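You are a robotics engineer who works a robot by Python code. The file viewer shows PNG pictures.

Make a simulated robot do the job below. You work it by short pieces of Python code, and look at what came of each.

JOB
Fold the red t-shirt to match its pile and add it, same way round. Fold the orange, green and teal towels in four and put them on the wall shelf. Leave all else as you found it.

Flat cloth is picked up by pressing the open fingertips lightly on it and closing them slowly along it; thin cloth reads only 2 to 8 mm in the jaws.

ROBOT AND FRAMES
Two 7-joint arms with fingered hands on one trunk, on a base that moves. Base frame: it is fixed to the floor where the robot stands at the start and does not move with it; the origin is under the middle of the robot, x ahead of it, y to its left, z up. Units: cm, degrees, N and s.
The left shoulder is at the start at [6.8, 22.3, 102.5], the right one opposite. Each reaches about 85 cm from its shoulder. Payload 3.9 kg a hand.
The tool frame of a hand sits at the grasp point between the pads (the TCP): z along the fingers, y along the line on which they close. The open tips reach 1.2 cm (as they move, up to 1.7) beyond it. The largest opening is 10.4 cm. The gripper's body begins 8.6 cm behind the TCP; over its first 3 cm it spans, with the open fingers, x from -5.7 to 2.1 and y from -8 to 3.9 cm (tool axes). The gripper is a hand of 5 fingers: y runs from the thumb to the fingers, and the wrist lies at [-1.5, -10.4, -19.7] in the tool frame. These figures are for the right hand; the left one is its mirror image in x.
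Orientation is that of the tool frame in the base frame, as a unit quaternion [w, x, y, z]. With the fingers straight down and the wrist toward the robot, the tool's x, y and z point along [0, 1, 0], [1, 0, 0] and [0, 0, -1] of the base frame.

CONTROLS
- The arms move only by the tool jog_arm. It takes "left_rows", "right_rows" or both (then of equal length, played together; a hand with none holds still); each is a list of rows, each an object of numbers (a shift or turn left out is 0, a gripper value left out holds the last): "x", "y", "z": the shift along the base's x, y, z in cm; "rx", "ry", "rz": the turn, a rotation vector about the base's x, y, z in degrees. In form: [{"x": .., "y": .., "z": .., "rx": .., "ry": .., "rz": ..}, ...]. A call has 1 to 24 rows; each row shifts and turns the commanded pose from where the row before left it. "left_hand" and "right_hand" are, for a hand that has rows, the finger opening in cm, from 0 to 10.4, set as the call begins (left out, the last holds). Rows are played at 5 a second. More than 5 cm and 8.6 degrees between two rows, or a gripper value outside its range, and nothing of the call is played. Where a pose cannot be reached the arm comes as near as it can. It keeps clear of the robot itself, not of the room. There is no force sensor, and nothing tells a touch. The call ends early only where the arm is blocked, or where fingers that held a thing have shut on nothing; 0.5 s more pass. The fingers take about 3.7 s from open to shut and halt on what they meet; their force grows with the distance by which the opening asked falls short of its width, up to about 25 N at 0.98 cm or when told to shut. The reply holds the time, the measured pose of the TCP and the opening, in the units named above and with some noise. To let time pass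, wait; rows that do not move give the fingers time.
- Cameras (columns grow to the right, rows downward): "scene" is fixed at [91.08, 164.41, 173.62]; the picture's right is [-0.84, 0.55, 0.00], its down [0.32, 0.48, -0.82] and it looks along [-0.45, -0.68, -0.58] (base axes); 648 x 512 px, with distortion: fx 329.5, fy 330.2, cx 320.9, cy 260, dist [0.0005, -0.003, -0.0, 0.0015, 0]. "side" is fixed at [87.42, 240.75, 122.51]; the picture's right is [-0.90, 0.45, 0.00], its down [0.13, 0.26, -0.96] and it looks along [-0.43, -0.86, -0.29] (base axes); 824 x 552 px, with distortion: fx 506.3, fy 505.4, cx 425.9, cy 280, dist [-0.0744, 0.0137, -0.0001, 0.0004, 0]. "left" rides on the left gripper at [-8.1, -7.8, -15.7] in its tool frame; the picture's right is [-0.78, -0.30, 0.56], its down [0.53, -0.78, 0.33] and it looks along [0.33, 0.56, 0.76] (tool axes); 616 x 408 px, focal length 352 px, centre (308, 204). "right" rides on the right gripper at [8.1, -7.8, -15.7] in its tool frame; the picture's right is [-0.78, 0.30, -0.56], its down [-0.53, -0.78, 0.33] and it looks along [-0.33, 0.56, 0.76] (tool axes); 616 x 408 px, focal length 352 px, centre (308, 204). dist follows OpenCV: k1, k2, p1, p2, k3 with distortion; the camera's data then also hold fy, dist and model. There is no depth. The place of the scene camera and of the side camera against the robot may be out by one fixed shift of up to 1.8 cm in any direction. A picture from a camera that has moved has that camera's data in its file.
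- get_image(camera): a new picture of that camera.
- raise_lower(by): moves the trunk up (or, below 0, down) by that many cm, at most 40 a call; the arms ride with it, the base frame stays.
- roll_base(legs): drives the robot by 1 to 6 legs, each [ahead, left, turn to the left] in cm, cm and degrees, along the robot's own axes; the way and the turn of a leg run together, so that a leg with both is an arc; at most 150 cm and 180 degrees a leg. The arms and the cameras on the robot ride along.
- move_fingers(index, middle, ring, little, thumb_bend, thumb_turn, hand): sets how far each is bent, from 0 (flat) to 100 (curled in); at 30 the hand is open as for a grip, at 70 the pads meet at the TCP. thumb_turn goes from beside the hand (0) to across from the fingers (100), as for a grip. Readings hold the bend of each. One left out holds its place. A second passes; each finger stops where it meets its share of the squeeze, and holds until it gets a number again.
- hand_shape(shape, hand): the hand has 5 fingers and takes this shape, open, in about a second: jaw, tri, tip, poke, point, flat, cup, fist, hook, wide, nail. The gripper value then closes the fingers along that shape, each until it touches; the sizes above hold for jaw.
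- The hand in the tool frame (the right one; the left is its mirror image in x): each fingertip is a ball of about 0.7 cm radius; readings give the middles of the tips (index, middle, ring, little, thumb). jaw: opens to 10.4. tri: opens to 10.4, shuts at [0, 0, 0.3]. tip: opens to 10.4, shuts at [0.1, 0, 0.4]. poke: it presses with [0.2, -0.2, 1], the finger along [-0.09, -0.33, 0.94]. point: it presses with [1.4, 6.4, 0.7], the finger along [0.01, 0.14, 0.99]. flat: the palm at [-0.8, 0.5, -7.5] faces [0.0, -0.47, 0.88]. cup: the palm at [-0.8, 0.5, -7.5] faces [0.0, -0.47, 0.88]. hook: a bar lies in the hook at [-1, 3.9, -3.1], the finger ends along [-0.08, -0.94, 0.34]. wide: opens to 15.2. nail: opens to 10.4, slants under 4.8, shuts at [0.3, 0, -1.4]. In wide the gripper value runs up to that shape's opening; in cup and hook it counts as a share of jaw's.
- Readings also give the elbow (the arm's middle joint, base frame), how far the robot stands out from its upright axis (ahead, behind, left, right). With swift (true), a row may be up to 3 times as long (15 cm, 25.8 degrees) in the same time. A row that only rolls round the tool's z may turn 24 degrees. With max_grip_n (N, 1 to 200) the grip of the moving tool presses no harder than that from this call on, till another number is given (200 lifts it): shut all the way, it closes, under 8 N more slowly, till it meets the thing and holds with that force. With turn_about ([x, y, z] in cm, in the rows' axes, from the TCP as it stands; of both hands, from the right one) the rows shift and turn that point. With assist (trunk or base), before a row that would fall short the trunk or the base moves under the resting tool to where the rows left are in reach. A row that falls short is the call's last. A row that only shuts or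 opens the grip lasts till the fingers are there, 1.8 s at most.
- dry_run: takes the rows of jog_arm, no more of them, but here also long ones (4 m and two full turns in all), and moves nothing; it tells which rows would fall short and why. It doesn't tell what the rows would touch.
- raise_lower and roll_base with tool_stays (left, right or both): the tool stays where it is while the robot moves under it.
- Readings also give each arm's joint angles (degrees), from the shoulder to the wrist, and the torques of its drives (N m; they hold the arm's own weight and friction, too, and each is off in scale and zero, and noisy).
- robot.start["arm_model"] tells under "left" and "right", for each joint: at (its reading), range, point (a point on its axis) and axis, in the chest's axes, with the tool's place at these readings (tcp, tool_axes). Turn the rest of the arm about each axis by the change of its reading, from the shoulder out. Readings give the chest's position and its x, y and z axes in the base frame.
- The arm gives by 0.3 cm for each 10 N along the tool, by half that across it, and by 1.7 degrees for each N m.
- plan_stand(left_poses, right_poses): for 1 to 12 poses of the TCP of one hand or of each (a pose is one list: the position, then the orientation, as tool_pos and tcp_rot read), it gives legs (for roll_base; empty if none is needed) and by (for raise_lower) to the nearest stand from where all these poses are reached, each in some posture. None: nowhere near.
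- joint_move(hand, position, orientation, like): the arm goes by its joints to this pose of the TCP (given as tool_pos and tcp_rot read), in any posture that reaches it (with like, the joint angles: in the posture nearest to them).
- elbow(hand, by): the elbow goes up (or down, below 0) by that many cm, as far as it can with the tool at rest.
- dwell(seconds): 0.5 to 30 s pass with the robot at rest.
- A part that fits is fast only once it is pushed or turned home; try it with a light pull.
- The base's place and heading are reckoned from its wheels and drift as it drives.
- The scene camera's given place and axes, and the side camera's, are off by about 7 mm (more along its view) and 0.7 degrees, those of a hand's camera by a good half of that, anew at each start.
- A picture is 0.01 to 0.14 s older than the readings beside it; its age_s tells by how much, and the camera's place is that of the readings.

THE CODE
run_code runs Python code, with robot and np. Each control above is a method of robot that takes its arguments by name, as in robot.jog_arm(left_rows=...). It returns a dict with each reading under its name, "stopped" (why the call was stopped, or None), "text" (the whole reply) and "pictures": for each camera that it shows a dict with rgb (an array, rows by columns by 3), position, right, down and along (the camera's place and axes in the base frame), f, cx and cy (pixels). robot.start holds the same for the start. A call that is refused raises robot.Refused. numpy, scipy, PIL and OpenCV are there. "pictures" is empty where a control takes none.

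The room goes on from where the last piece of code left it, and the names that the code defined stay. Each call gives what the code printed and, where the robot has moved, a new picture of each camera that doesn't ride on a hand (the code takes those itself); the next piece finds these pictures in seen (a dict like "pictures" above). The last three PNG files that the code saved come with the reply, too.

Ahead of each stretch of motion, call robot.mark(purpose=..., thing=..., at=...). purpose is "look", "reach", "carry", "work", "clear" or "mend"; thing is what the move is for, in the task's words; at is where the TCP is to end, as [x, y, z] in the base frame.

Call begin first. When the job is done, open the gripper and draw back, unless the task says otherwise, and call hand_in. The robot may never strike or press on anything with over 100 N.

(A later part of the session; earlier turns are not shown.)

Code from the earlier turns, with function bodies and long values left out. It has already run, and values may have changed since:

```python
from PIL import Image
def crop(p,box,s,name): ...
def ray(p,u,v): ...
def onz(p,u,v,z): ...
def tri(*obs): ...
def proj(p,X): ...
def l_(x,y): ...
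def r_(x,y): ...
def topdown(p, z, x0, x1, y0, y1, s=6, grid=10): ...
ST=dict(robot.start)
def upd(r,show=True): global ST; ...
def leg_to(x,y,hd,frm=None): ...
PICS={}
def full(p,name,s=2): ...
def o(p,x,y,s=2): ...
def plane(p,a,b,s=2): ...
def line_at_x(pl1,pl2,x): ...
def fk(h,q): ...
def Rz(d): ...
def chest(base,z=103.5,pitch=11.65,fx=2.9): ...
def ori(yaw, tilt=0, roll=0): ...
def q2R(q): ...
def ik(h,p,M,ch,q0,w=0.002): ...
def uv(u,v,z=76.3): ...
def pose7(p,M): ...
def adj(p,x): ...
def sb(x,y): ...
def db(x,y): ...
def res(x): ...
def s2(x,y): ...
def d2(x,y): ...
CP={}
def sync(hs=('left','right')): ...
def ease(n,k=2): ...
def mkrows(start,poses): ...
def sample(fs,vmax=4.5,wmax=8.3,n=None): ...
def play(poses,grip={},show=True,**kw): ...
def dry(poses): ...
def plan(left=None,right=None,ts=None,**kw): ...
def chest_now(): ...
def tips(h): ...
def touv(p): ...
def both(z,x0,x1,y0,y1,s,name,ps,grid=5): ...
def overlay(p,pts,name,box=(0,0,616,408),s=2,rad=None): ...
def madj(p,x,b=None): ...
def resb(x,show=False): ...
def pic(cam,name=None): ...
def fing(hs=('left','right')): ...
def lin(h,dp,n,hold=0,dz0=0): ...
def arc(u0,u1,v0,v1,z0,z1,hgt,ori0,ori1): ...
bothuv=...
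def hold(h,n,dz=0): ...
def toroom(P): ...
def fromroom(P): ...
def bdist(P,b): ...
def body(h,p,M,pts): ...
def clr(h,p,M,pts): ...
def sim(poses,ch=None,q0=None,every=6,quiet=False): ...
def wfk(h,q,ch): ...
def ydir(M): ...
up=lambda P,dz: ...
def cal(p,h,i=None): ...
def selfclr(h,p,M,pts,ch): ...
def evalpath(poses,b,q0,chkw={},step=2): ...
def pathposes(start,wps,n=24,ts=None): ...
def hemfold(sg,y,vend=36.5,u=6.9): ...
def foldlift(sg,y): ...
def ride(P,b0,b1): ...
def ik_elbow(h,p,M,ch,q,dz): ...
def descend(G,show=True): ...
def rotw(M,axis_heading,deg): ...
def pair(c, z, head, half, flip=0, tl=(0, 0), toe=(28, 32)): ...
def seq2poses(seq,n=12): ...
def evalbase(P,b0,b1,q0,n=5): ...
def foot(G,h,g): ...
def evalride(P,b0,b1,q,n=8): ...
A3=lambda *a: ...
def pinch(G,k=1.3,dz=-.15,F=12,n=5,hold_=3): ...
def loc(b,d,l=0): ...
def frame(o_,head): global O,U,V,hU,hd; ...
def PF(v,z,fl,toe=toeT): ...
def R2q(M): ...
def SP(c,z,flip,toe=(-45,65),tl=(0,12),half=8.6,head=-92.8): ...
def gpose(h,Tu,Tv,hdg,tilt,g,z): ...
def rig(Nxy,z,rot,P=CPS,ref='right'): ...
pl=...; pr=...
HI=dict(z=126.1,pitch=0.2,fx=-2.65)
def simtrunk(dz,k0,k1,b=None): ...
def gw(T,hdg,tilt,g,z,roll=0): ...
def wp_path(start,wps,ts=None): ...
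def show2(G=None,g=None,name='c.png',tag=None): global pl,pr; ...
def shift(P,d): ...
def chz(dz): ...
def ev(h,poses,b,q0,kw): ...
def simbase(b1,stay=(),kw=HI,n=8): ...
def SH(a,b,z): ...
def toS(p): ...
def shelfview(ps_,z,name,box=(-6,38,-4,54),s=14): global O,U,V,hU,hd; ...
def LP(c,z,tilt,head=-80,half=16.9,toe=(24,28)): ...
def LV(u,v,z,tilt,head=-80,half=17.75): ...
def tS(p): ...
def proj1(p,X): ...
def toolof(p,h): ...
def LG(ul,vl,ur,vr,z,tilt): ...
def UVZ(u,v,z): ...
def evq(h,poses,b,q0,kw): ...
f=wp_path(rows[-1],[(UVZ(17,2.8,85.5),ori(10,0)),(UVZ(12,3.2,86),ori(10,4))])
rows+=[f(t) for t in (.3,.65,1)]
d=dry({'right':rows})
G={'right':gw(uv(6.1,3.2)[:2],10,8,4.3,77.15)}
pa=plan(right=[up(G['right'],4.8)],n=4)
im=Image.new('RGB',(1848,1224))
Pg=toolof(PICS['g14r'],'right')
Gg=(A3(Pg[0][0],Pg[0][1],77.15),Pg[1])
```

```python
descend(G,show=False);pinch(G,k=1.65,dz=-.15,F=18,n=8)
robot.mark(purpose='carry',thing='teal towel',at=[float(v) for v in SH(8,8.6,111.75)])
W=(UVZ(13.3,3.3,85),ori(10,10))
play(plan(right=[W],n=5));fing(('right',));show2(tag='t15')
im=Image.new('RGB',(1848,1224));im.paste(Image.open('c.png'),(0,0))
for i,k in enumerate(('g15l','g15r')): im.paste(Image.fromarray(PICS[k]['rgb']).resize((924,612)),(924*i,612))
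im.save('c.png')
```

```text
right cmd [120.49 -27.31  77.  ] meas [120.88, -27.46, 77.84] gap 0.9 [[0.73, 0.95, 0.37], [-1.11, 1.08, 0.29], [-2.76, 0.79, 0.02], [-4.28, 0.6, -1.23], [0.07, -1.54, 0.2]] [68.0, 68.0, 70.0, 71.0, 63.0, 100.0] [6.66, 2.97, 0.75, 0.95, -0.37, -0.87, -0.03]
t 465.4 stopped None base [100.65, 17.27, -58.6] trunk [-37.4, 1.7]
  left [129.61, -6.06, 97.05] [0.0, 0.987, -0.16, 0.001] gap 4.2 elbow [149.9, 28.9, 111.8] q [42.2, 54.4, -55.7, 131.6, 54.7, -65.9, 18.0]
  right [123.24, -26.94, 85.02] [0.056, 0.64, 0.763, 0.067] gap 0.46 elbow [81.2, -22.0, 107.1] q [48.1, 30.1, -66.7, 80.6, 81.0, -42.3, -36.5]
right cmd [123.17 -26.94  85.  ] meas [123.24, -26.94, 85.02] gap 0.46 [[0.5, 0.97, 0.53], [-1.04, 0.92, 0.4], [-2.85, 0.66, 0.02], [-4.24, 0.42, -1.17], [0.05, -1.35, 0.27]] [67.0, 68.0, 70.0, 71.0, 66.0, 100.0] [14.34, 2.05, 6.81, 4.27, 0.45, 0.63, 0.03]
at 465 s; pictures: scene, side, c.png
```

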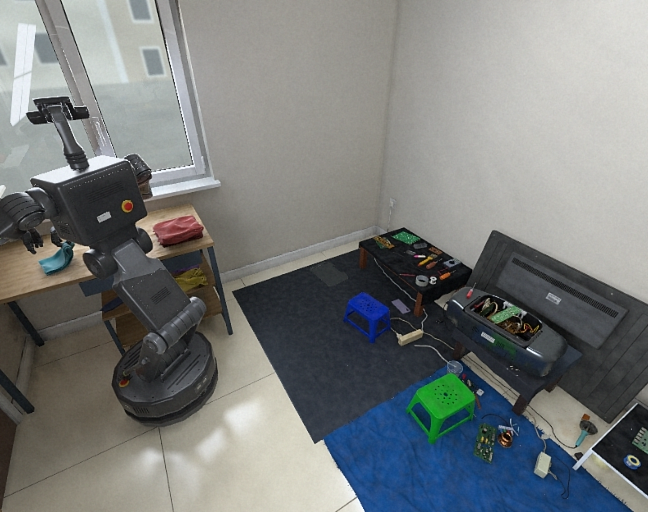

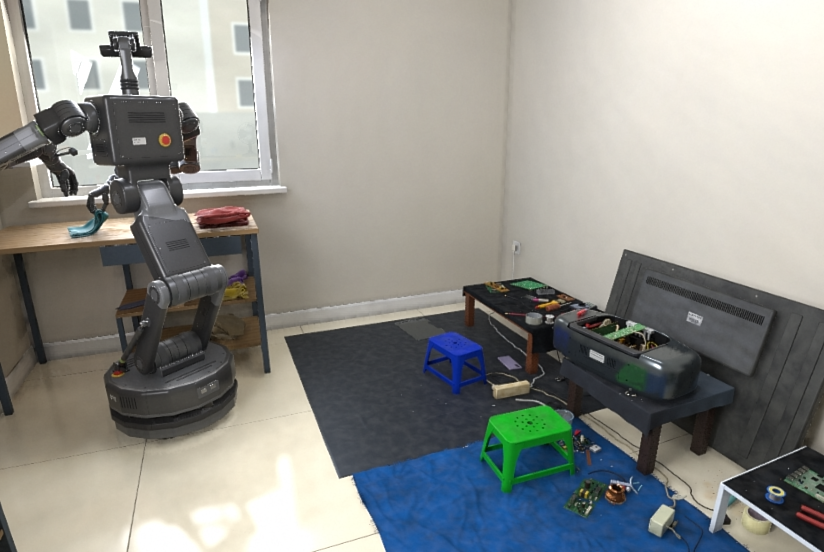

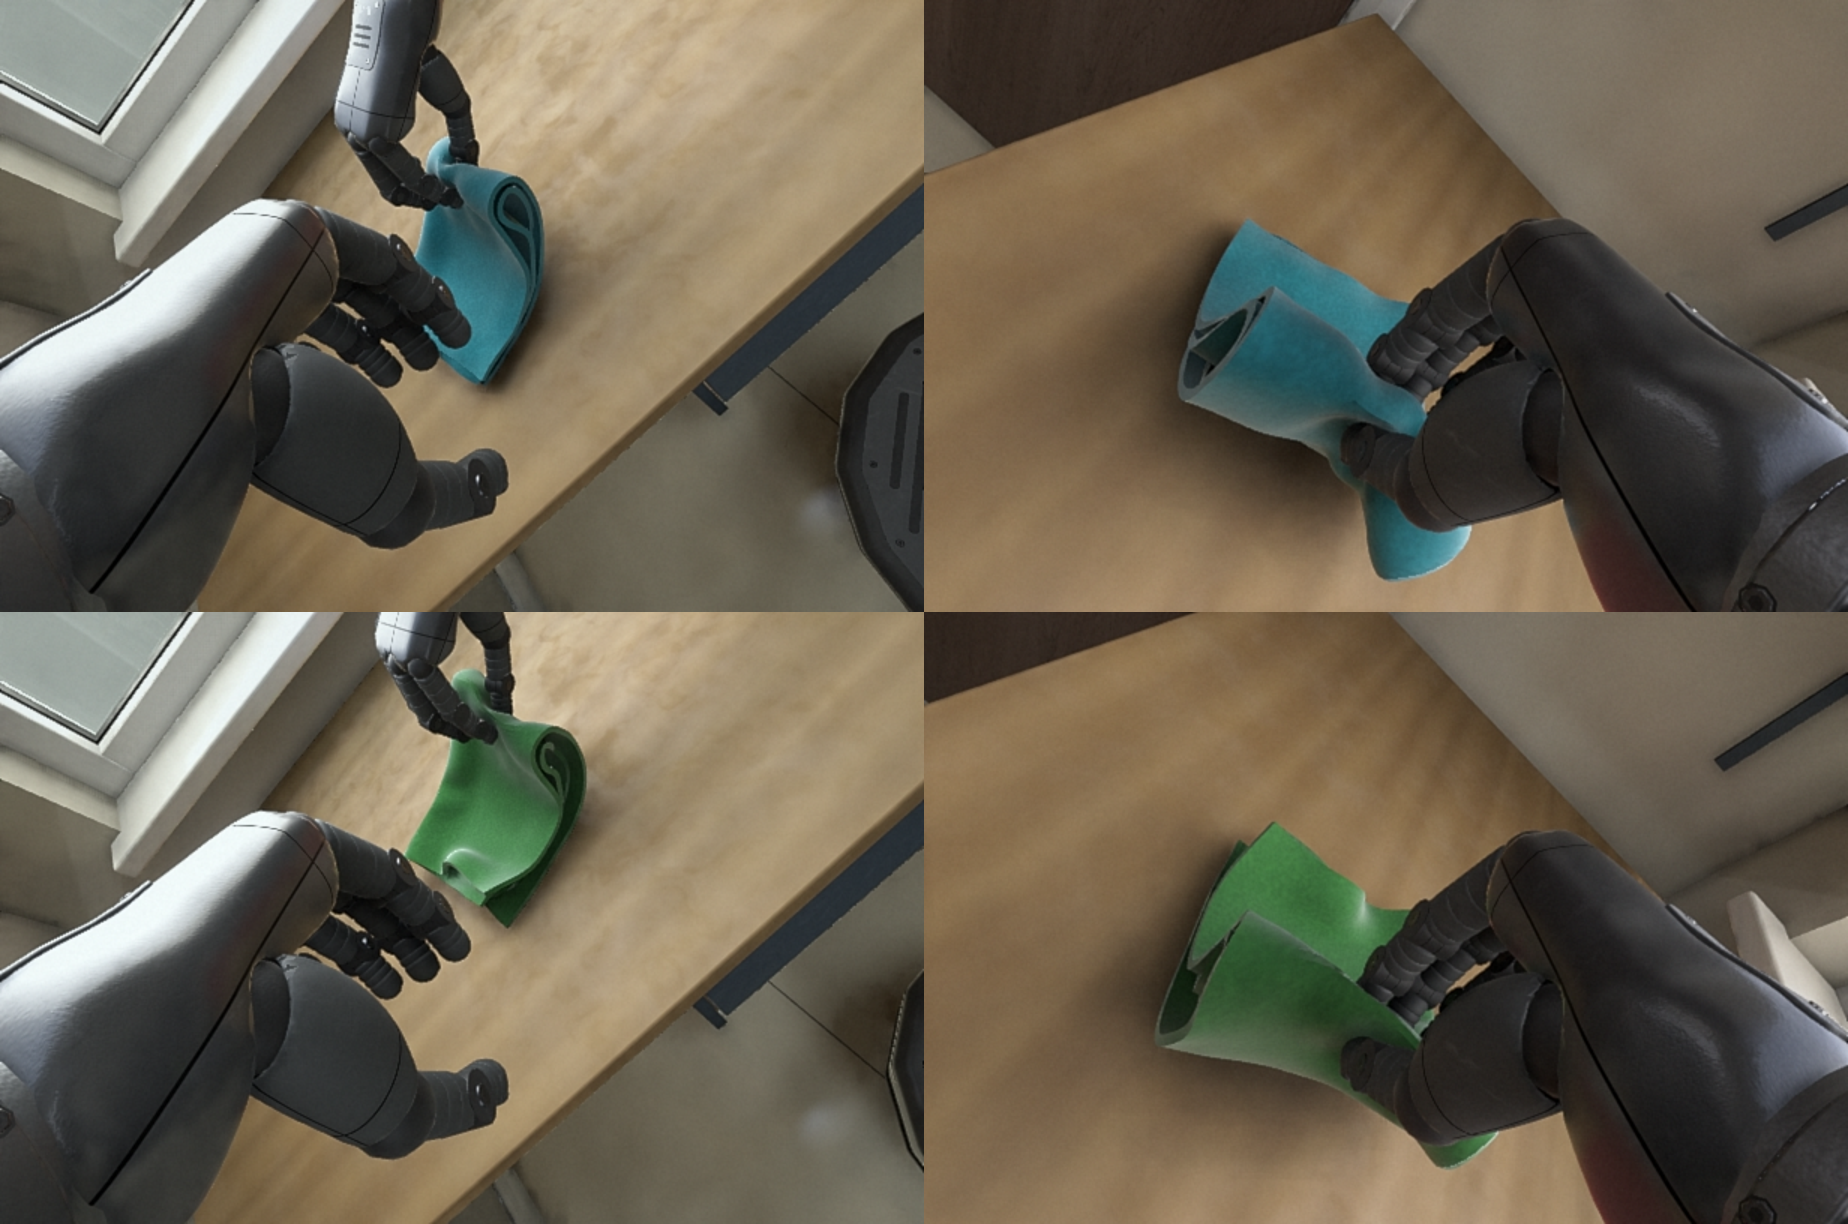

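```python
bb=8.7
Wr=[(UVZ(18.5,3.3,95),ori(8,17)),(A3(129,-27,110),ori(-4,27)),(A3(128,-28,134),ori(-20,32))]
Wl=[(A3(130,-4,107),ori(-106,0)),(A3(131,-3,119),ori(-102,0))]
pa=plan(left=Wl,right=Wr,vmax=3.0);print(len(pa['right']));q=sim(pa,quiet=True);d=dry(pa);print(d['text'][:40])
b0=ST['robot x, y, heading']
seqS=[(SH(20,bb,133.6),ori(-4,37)),(SH(27,bb,132.6),ori(-4,40)),(SH(24.5,bb,130.2),ori(-4,36)),(SH(21,bb,126.5),ori(-4,30)),(SH(15.5,bb,120.3),ori(-4,20)),(SH(10.3,bb,114.3),ori(-4,11)),(SH(8,bb,111.75),ori(-4,8)),(SH(0,bb,124),ori(-4,8))]
for B3 in [(115,13,-42),(114,14,-42),(116,14,-44)]:
    Pr=ride(Wr[-1],b0,B3);Pl=ride(Wl[-1],b0,B3);f=wp_path(Pr,seqS);ps=[f(t) for t in np.linspace(0,1,40)]
    print(B3,toS(Pr[0]),Pl[0].round(0),ev('right',ps,B3,q['right'],HI))
    ch=chest(B3,**HI);ql,e,ptl=ik('left',*Pl,ch,q['left'],0.01);PL,rl=body('left',*Pl,ptl);print('  left',{k:round(v,1) for k,v in clr('left',*Pl,ptl).items() if v<15},ptl[3].round(0))
    qq=q['right'];mn=99
    for p_,M_ in ps:
        qq,e,pts=ik('right',p_,M_,ch,qq,0.01);PR,rr=body('right',p_,M_,pts);mn=min(mn,(np.linalg.norm(PL[:,None]-PR[None],axis=2)-rl[:,None]-rr[None]).min())
    print('  hand-hand',round(mn,1))
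```

```text
20
left maxerr 0.0 clear {}
right maxerr 0.0 clear {}
20 rows: every row is in reach
left fingertips at the last pose, as now bent (base frame): [[130.0, -5.6, 118.5], [131.6, -5.9, 118.5], [133.3, -6.3, 118.9], [134.7, -6.8, 120.1], [131.7, -0.3, 118.7]]
right fingertips at the last pose, as now bent (base frame): [[129.2, -27.9, 134.1], [128.6, -29.4, 134.2], [127.6, -30.9, 134.4], [126.3, -32.0, 135.2], [127.1, -27.7, 133.1]]
every row is in reach
left fingertips at
(115, 13, -42) [10.8  7.9] [150.   2. 119.] err 0.0 step 5 q4 68..115 q6 -89..-49 q0 [ 86.  26. -47. 102.  58. -71.  29.] qe [ 84.  36. -49. 113.  73. -89.  32.] {'shelf': 4.7, 'wall2': 3.5}
  left {'wall2': 8.7} [163.  34. 122.]
  hand-hand 11.9
(114, 14, -42) [9.8 7. ] [149.   3. 119.] err 0.0 step 5 q4 63..112 q6 -88..-47 q0 [ 86.  26. -47. 102.  58. -71.  29.] qe [ 84.  35. -50. 110.  73. -88.  30.] {'shelf': 4.6, 'wall2': 3.5}
  left {'wall2': 9.8} [162.  35. 122.]
  hand-hand 12.6
(116, 14, -44) [10.6  8.3] [150.   2. 119.] err 0.0 step 5 q4 67..114 q6 -88..-48 q0 [ 86.  26. -47. 102.  58. -71.  29.] qe [ 84.  36. -50. 112.  74. -88.  30.] {'shelf': 4.7, 'wall2': 3.4}
  left {'wall2': 7.0} [165.  34. 122.]
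  hand-hand 11.9
at 465 s; pictures: scene, side
```

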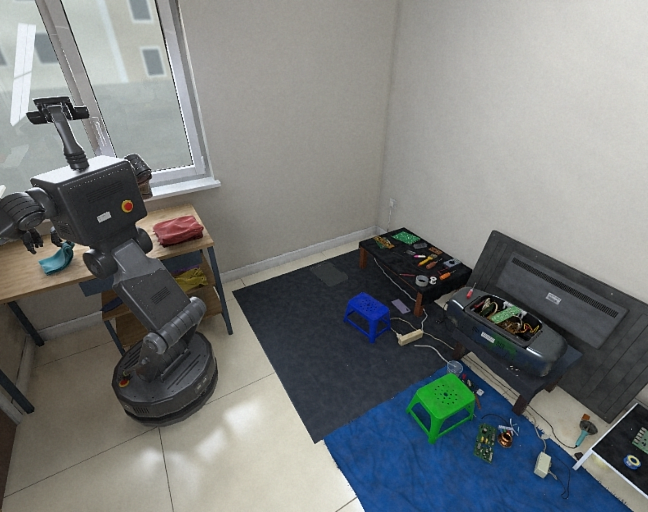

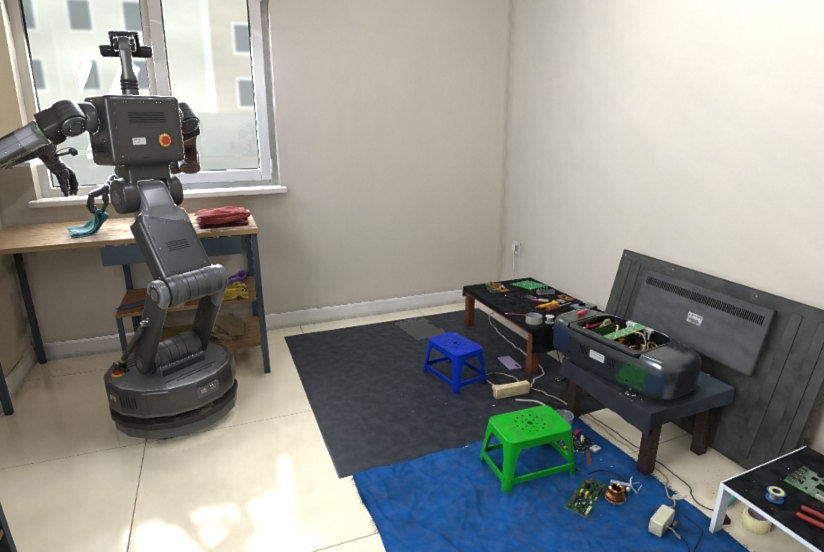

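```python
play(pa);fing(('right',));show2(tag='t16')
d_=pic('side');crop(d_,(0,60,160,220),6,'a.png')
```

```text
t 470.6 stopped None base [100.65, 17.27, -58.6] trunk [-37.4, 1.7]
  left [131.21, -3.02, 118.93] [0.001, 0.995, -0.104, 0.002] gap 4.2 elbow [152.7, 24.1, 121.5] q [73.8, 53.7, -38.9, 134.0, 88.6, -92.8, 31.5]
  right [128.09, -28.04, 133.99] [0.224, 0.786, 0.553, 0.161] gap 0.0 elbow [86.7, -27.8, 125.6] q [87.3, 26.2, -48.1, 101.0, 59.4, -70.2, 29.4]
right cmd [128. -28. 134.] meas [128.09, -28.04, 133.99] gap 0.0 [[0.77, 0.76, 0.56], [-1.11, 0.89, 0.44], [-2.68, 0.44, -0.02], [-4.23, 0.23, -1.24], [0.01, -1.14, 0.28]] [66.0, 67.0, 71.0, 72.0, 67.0, 100.0] [14.99, 0.47, 7.14, 0.34, -0.42, 1.08, -0.04]
at 471 s; pictures: scene, side, c.png, a.png
```

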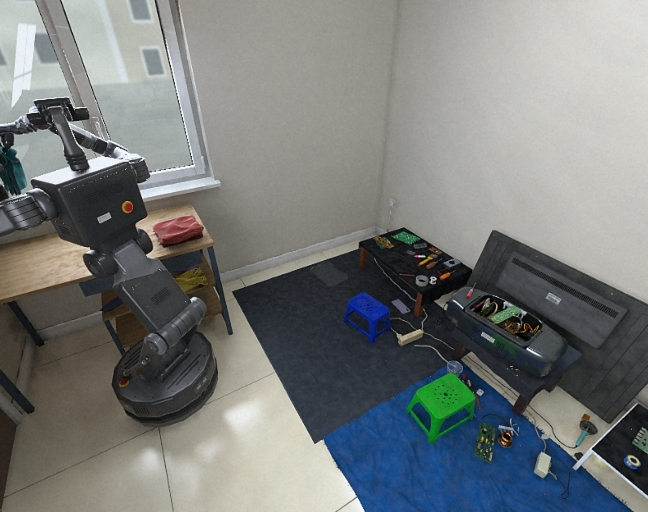

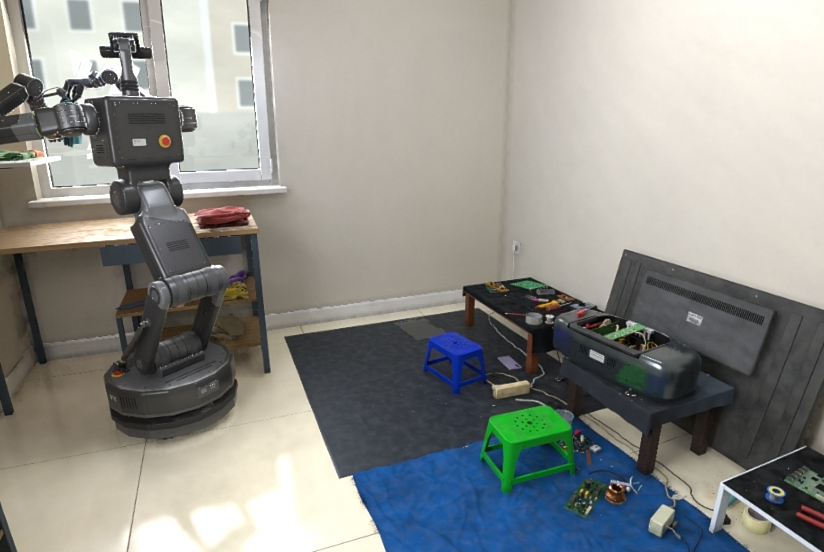

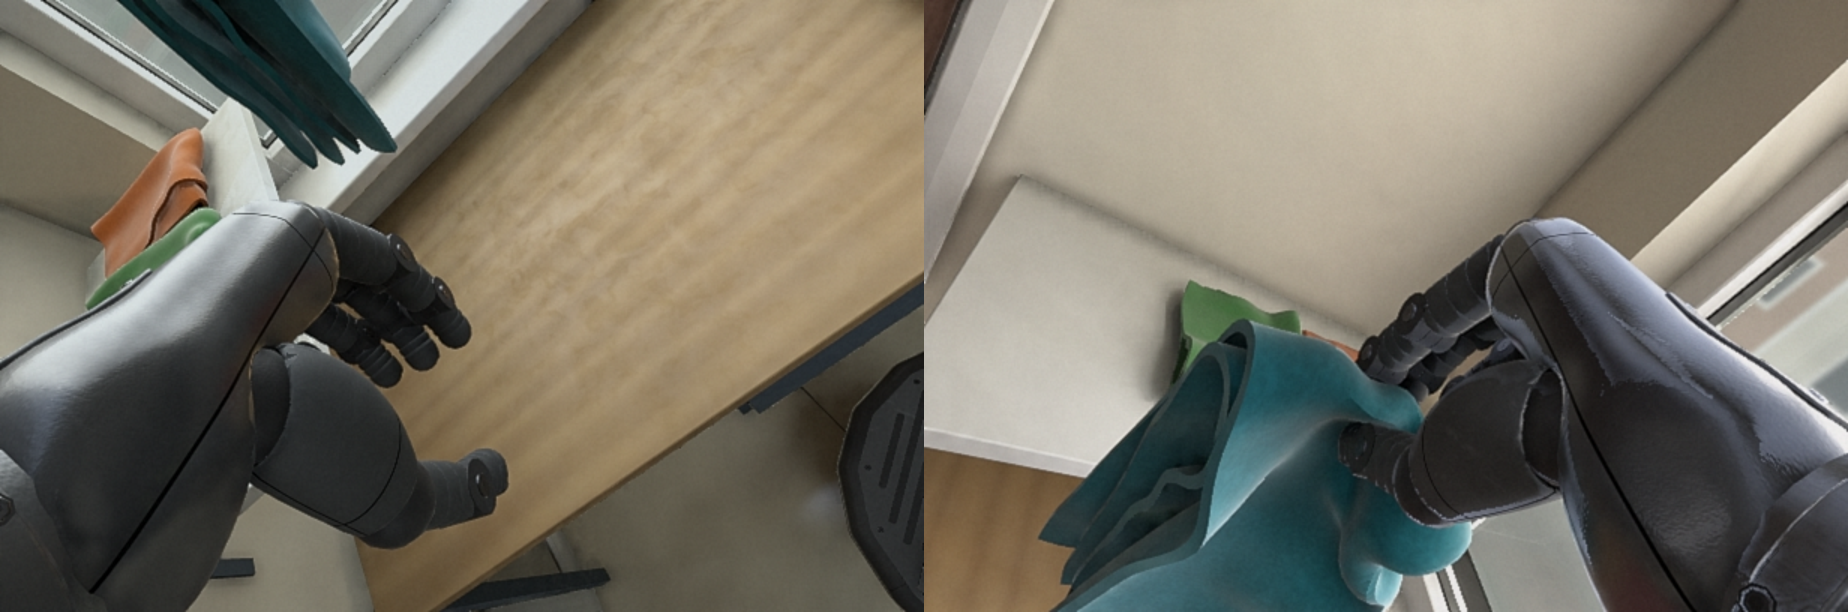

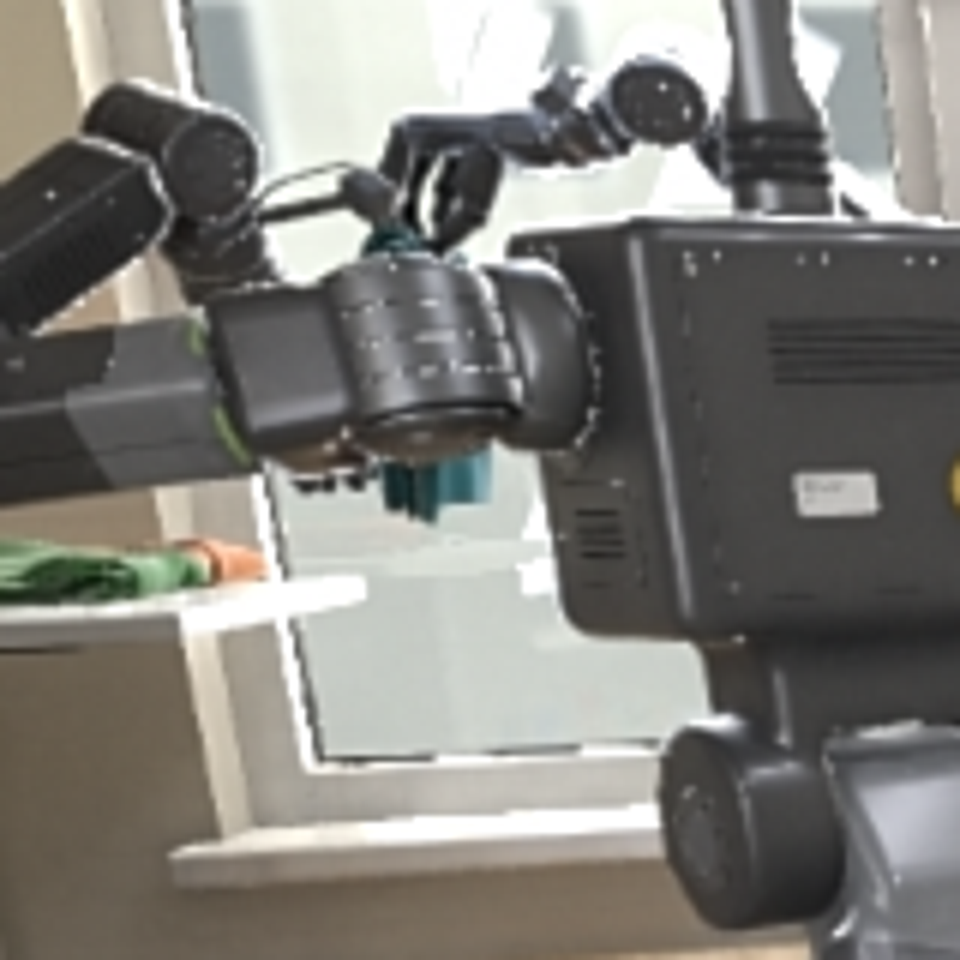

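```python
tip=tri(o(pl,393,152,1.5),(d_,71.5,146.3));print(tip)
B3=(115,13,-42);qs=simbase(B3)
b0=ST['robot x, y, heading'];lg=leg_to(*B3)
for t in np.linspace(0,1,6):
    th=np.radians(lg[2])*t;a=np.radians(b0[2])+th/2;k=np.sinc(th/2/np.pi)*t
    b=[b0[0]+k*(np.cos(a)*lg[0]-np.sin(a)*lg[1]),b0[1]+k*(np.sin(a)*lg[0]+np.cos(a)*lg[1]),b0[2]+lg[2]*t]
    print(np.round(b,1),toS(ride(CP['right'],b0,b)[0]))
if tip[0][2]>113.3:
    r=robot.roll_base(legs=[lg]);upd(r);sync();show2(tag='t17');shelfview([pl,pr],110,'a.png');print(toS(CP['right'][0]))
```

```text
(array([128.8, -22.8, 114.1]), [0.54, 0.54])
left err 0.0 q [ 74.  54. -39. 134.  89. -93.  32.] q4max 134 tcp [150.   2. 119.] elb [163.  34. 122.] {'wall2': 8.7}
right err 0.0 q [ 87.  26. -48. 102.  59. -70.  30.] q4max 102 tcp [154. -23. 134.] elb [115. -34. 126.] {}
mid [107.7  14.6 -50.3] leg [12.5  8.3 16.6]
[100.6  17.3 -58.6] [-14.9  15.2]
[103.4  16.1 -55.3] [-9.6 14.3]
[106.2  15.1 -52. ] [-4.4 13.2]
[109.1  14.2 -48.6] [ 0.8 11.7]
[112.   13.5 -45.3] [ 5.9 10. ]
[115.  13. -42.] [10.8  7.9]
t 473.5 stopped None base [114.89, 13.59, -42.1] trunk [-37.1, 2.0]
  left [149.62, 2.55, 118.95] [0.001, 0.999, 0.038, 0.002] gap 4.2 elbow [162.7, 34.6, 121.5] q [73.8, 53.7, -38.9, 134.1, 88.6, -92.8, 31.6]
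  right [153.55, -22.33, 134.04] [0.2, 0.7, 0.659, 0.19] gap 0.0 elbow [113.9, -33.8, 125.6] q [87.3, 26.4, -48.1, 101.3, 59.4, -70.4, 29.5]
[10.2  7.7]
at 474 s; pictures: scene, side, c.png, a.png
```

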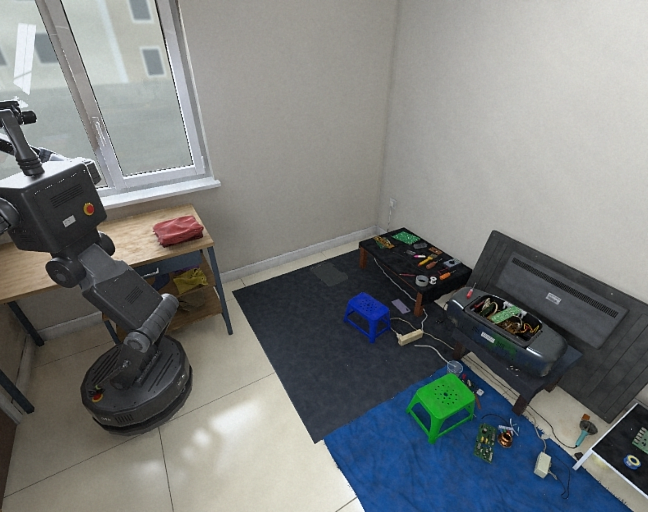

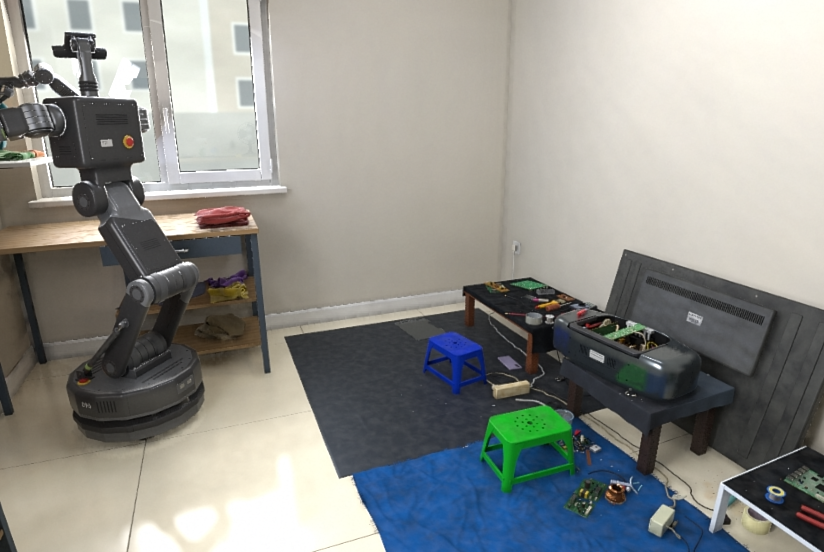

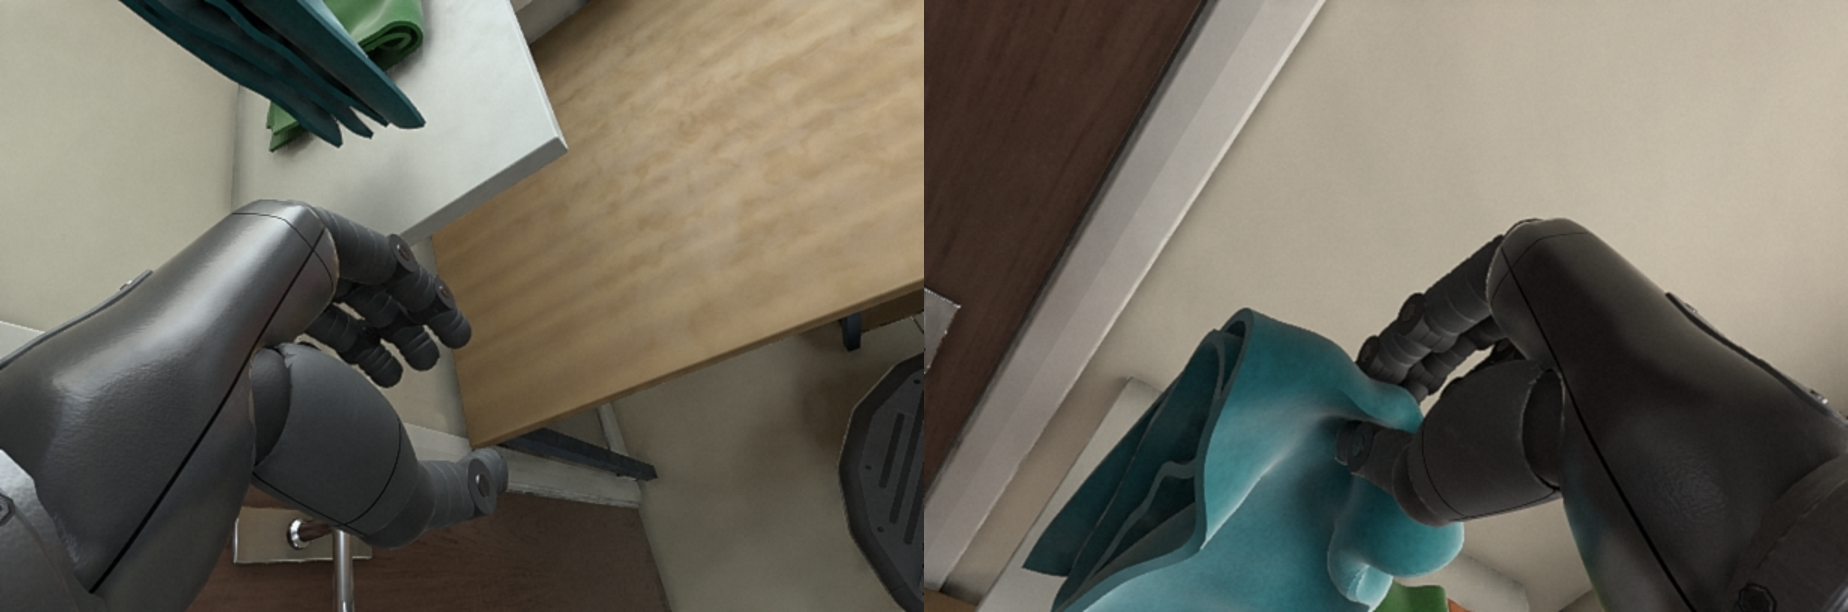

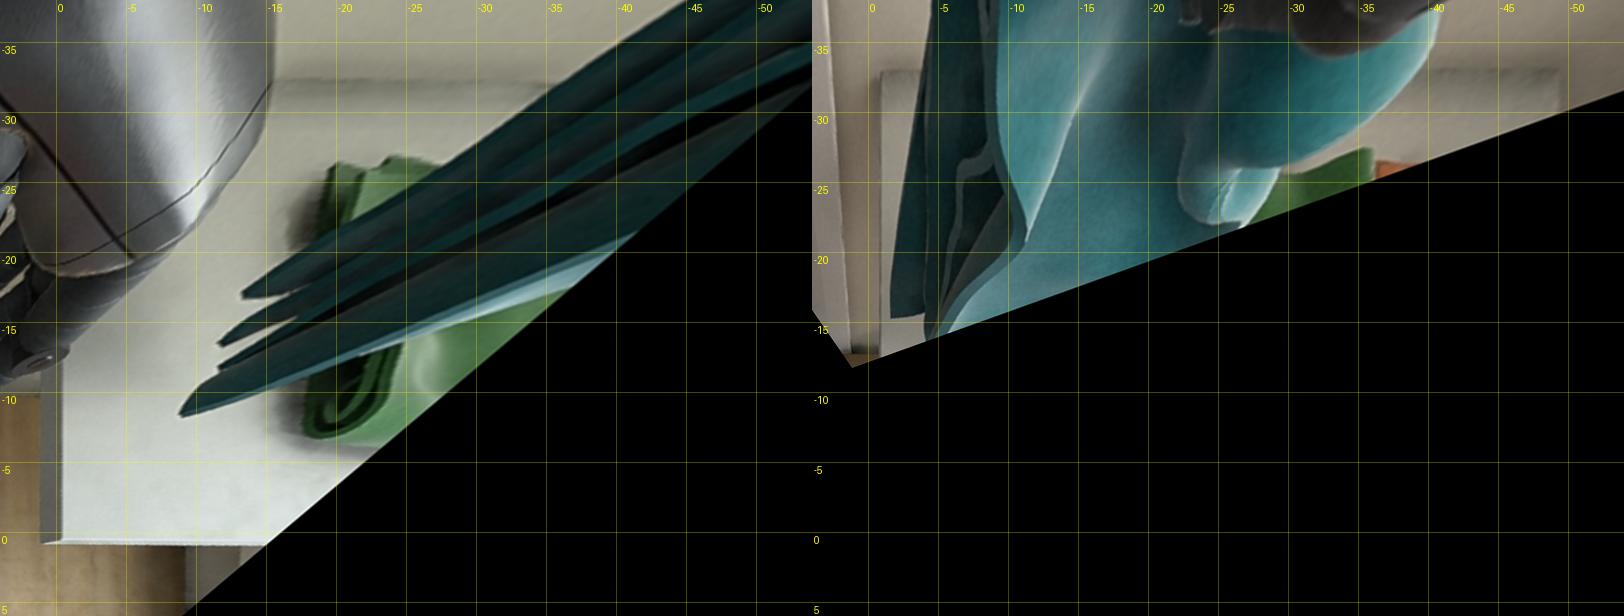

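```python
t1=tri(o(pl,339,147,1.5),o(pr,1023-924,568,1.5));print(t1,toS(t1[0]))
for px in ((425,127),(373,137),(339,147)):
    print([ (np.round(toS(onz(pl,px[0]/1.5-.5,px[1]/1.5-.5,z)),1),z) for z in (113,114,115,116)])
im=Image.new('RGB',(1848,1224))
for j,k in enumerate(('g18l','g19l','g20l','g18r','g19r','g20r','g21l','g21r','t17l')): im.paste(Image.fromarray(PICS[k]['rgb']),(616*(j%3),408*(j//3)))
im.save('a.png')
```

```text
(array([153.9, -15.9, 118.1]), [0.24, 0.24]) [10.1  1.3]
[(array([6.7, 4.7]), 113), (array([6.2, 3.4]), 114), (array([5.6, 2.1]), 115), (array([5.1, 0.7]), 116)]
[(array([11.1,  7.2]), 113), (array([10.3,  5.8]), 114), (array([9.6, 4.4]), 115), (array([8.8, 2.9]), 116)]
[(array([14.4,  8.8]), 113), (array([13.5,  7.3]), 114), (array([12.6,  5.8]), 115), (array([11.7,  4.3]), 116)]
at 474 s; pictures: a.png
```

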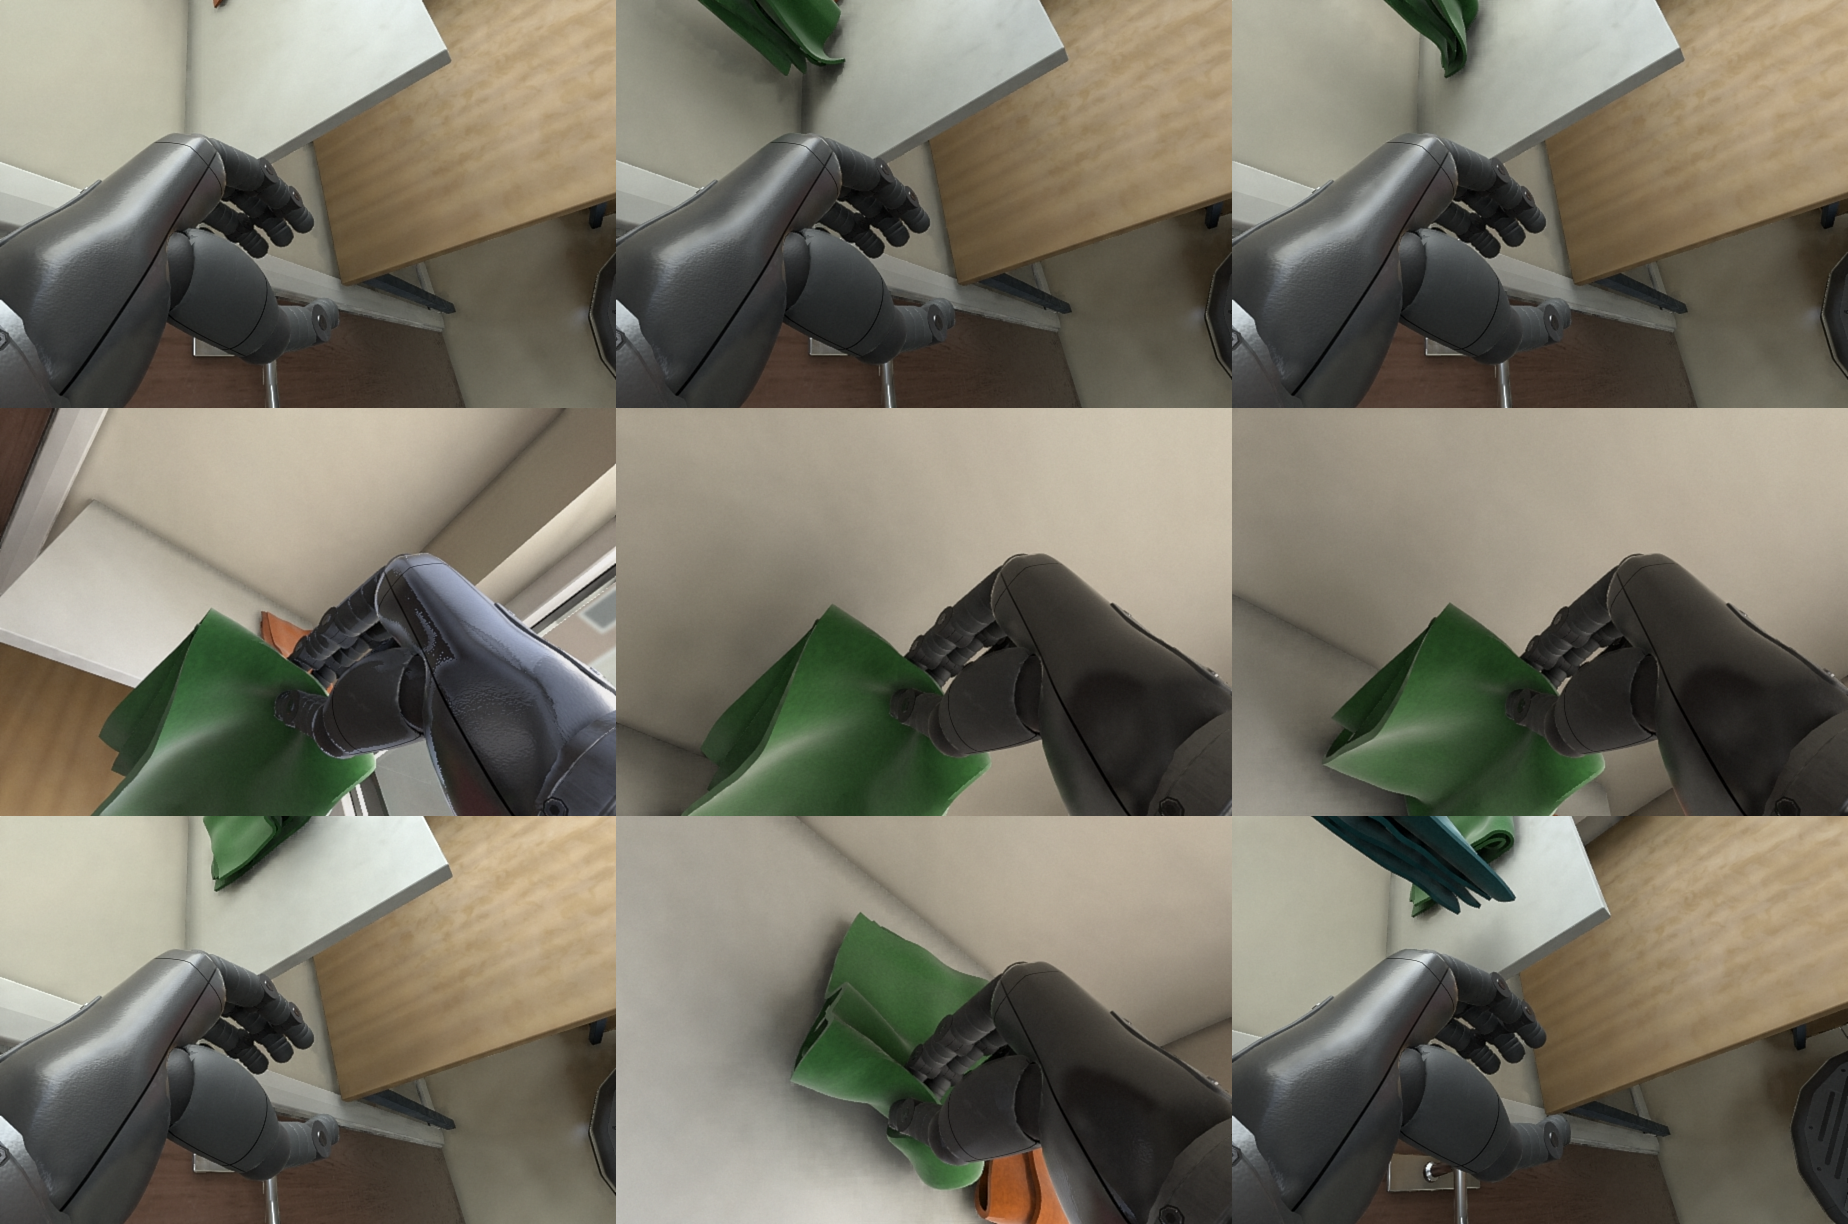

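```python
bb=9.0
Ws=[(SH(20,bb-.3,132.6),ori(-4,36)),(SH(27,bb,130.8),ori(-4,39)),(SH(25,bb,128.5),ori(-4,35)),(SH(21.3,bb,125),ori(-4,29))]
pa=plan(right=Ws,vmax=2.2);print(len(pa['right']));sim(pa,quiet=True);d=dry(pa);print(d['text'][:40])
if 'every row' in d['text']:
    play(pa);show2(tag='t18');shelfview([pl,pr],110.2,'a.png');crop(pl,(100,0,400,180),5,'b.png')
```

```text
18
right maxerr 0.0 clear {'wall2': (3.4, 11)}
18 rows: every row is in reach
right fingertips at the last pose, as now bent (base frame): [[165.6, -23.7, 124.9], [165.5, -25.6, 125.0], [164.7, -27.1, 125.3], [163.9, -28.6, 126.1], [163.7, -24.2, 124.1]]
every row is in reach
right fingertips a
t 481.1 stopped None base [114.88, 13.59, -42.1] trunk [-37.1, 2.0]
  left [149.7, 2.54, 118.92] [0.001, 0.999, 0.038, 0.002] gap 4.2 elbow [162.7, 34.6, 121.5] q [73.9, 53.7, -38.9, 134.0, 88.6, -92.9, 31.6]
  right [164.59, -24.39, 124.93] [0.184, 0.709, 0.659, 0.172] gap 0.0 elbow [119.7, -30.3, 122.4] q [82.3, 14.6, -55.5, 80.1, 52.3, -57.5, 21.6]
at 481 s; pictures: scene, side, c.png, a.png, b.png
```

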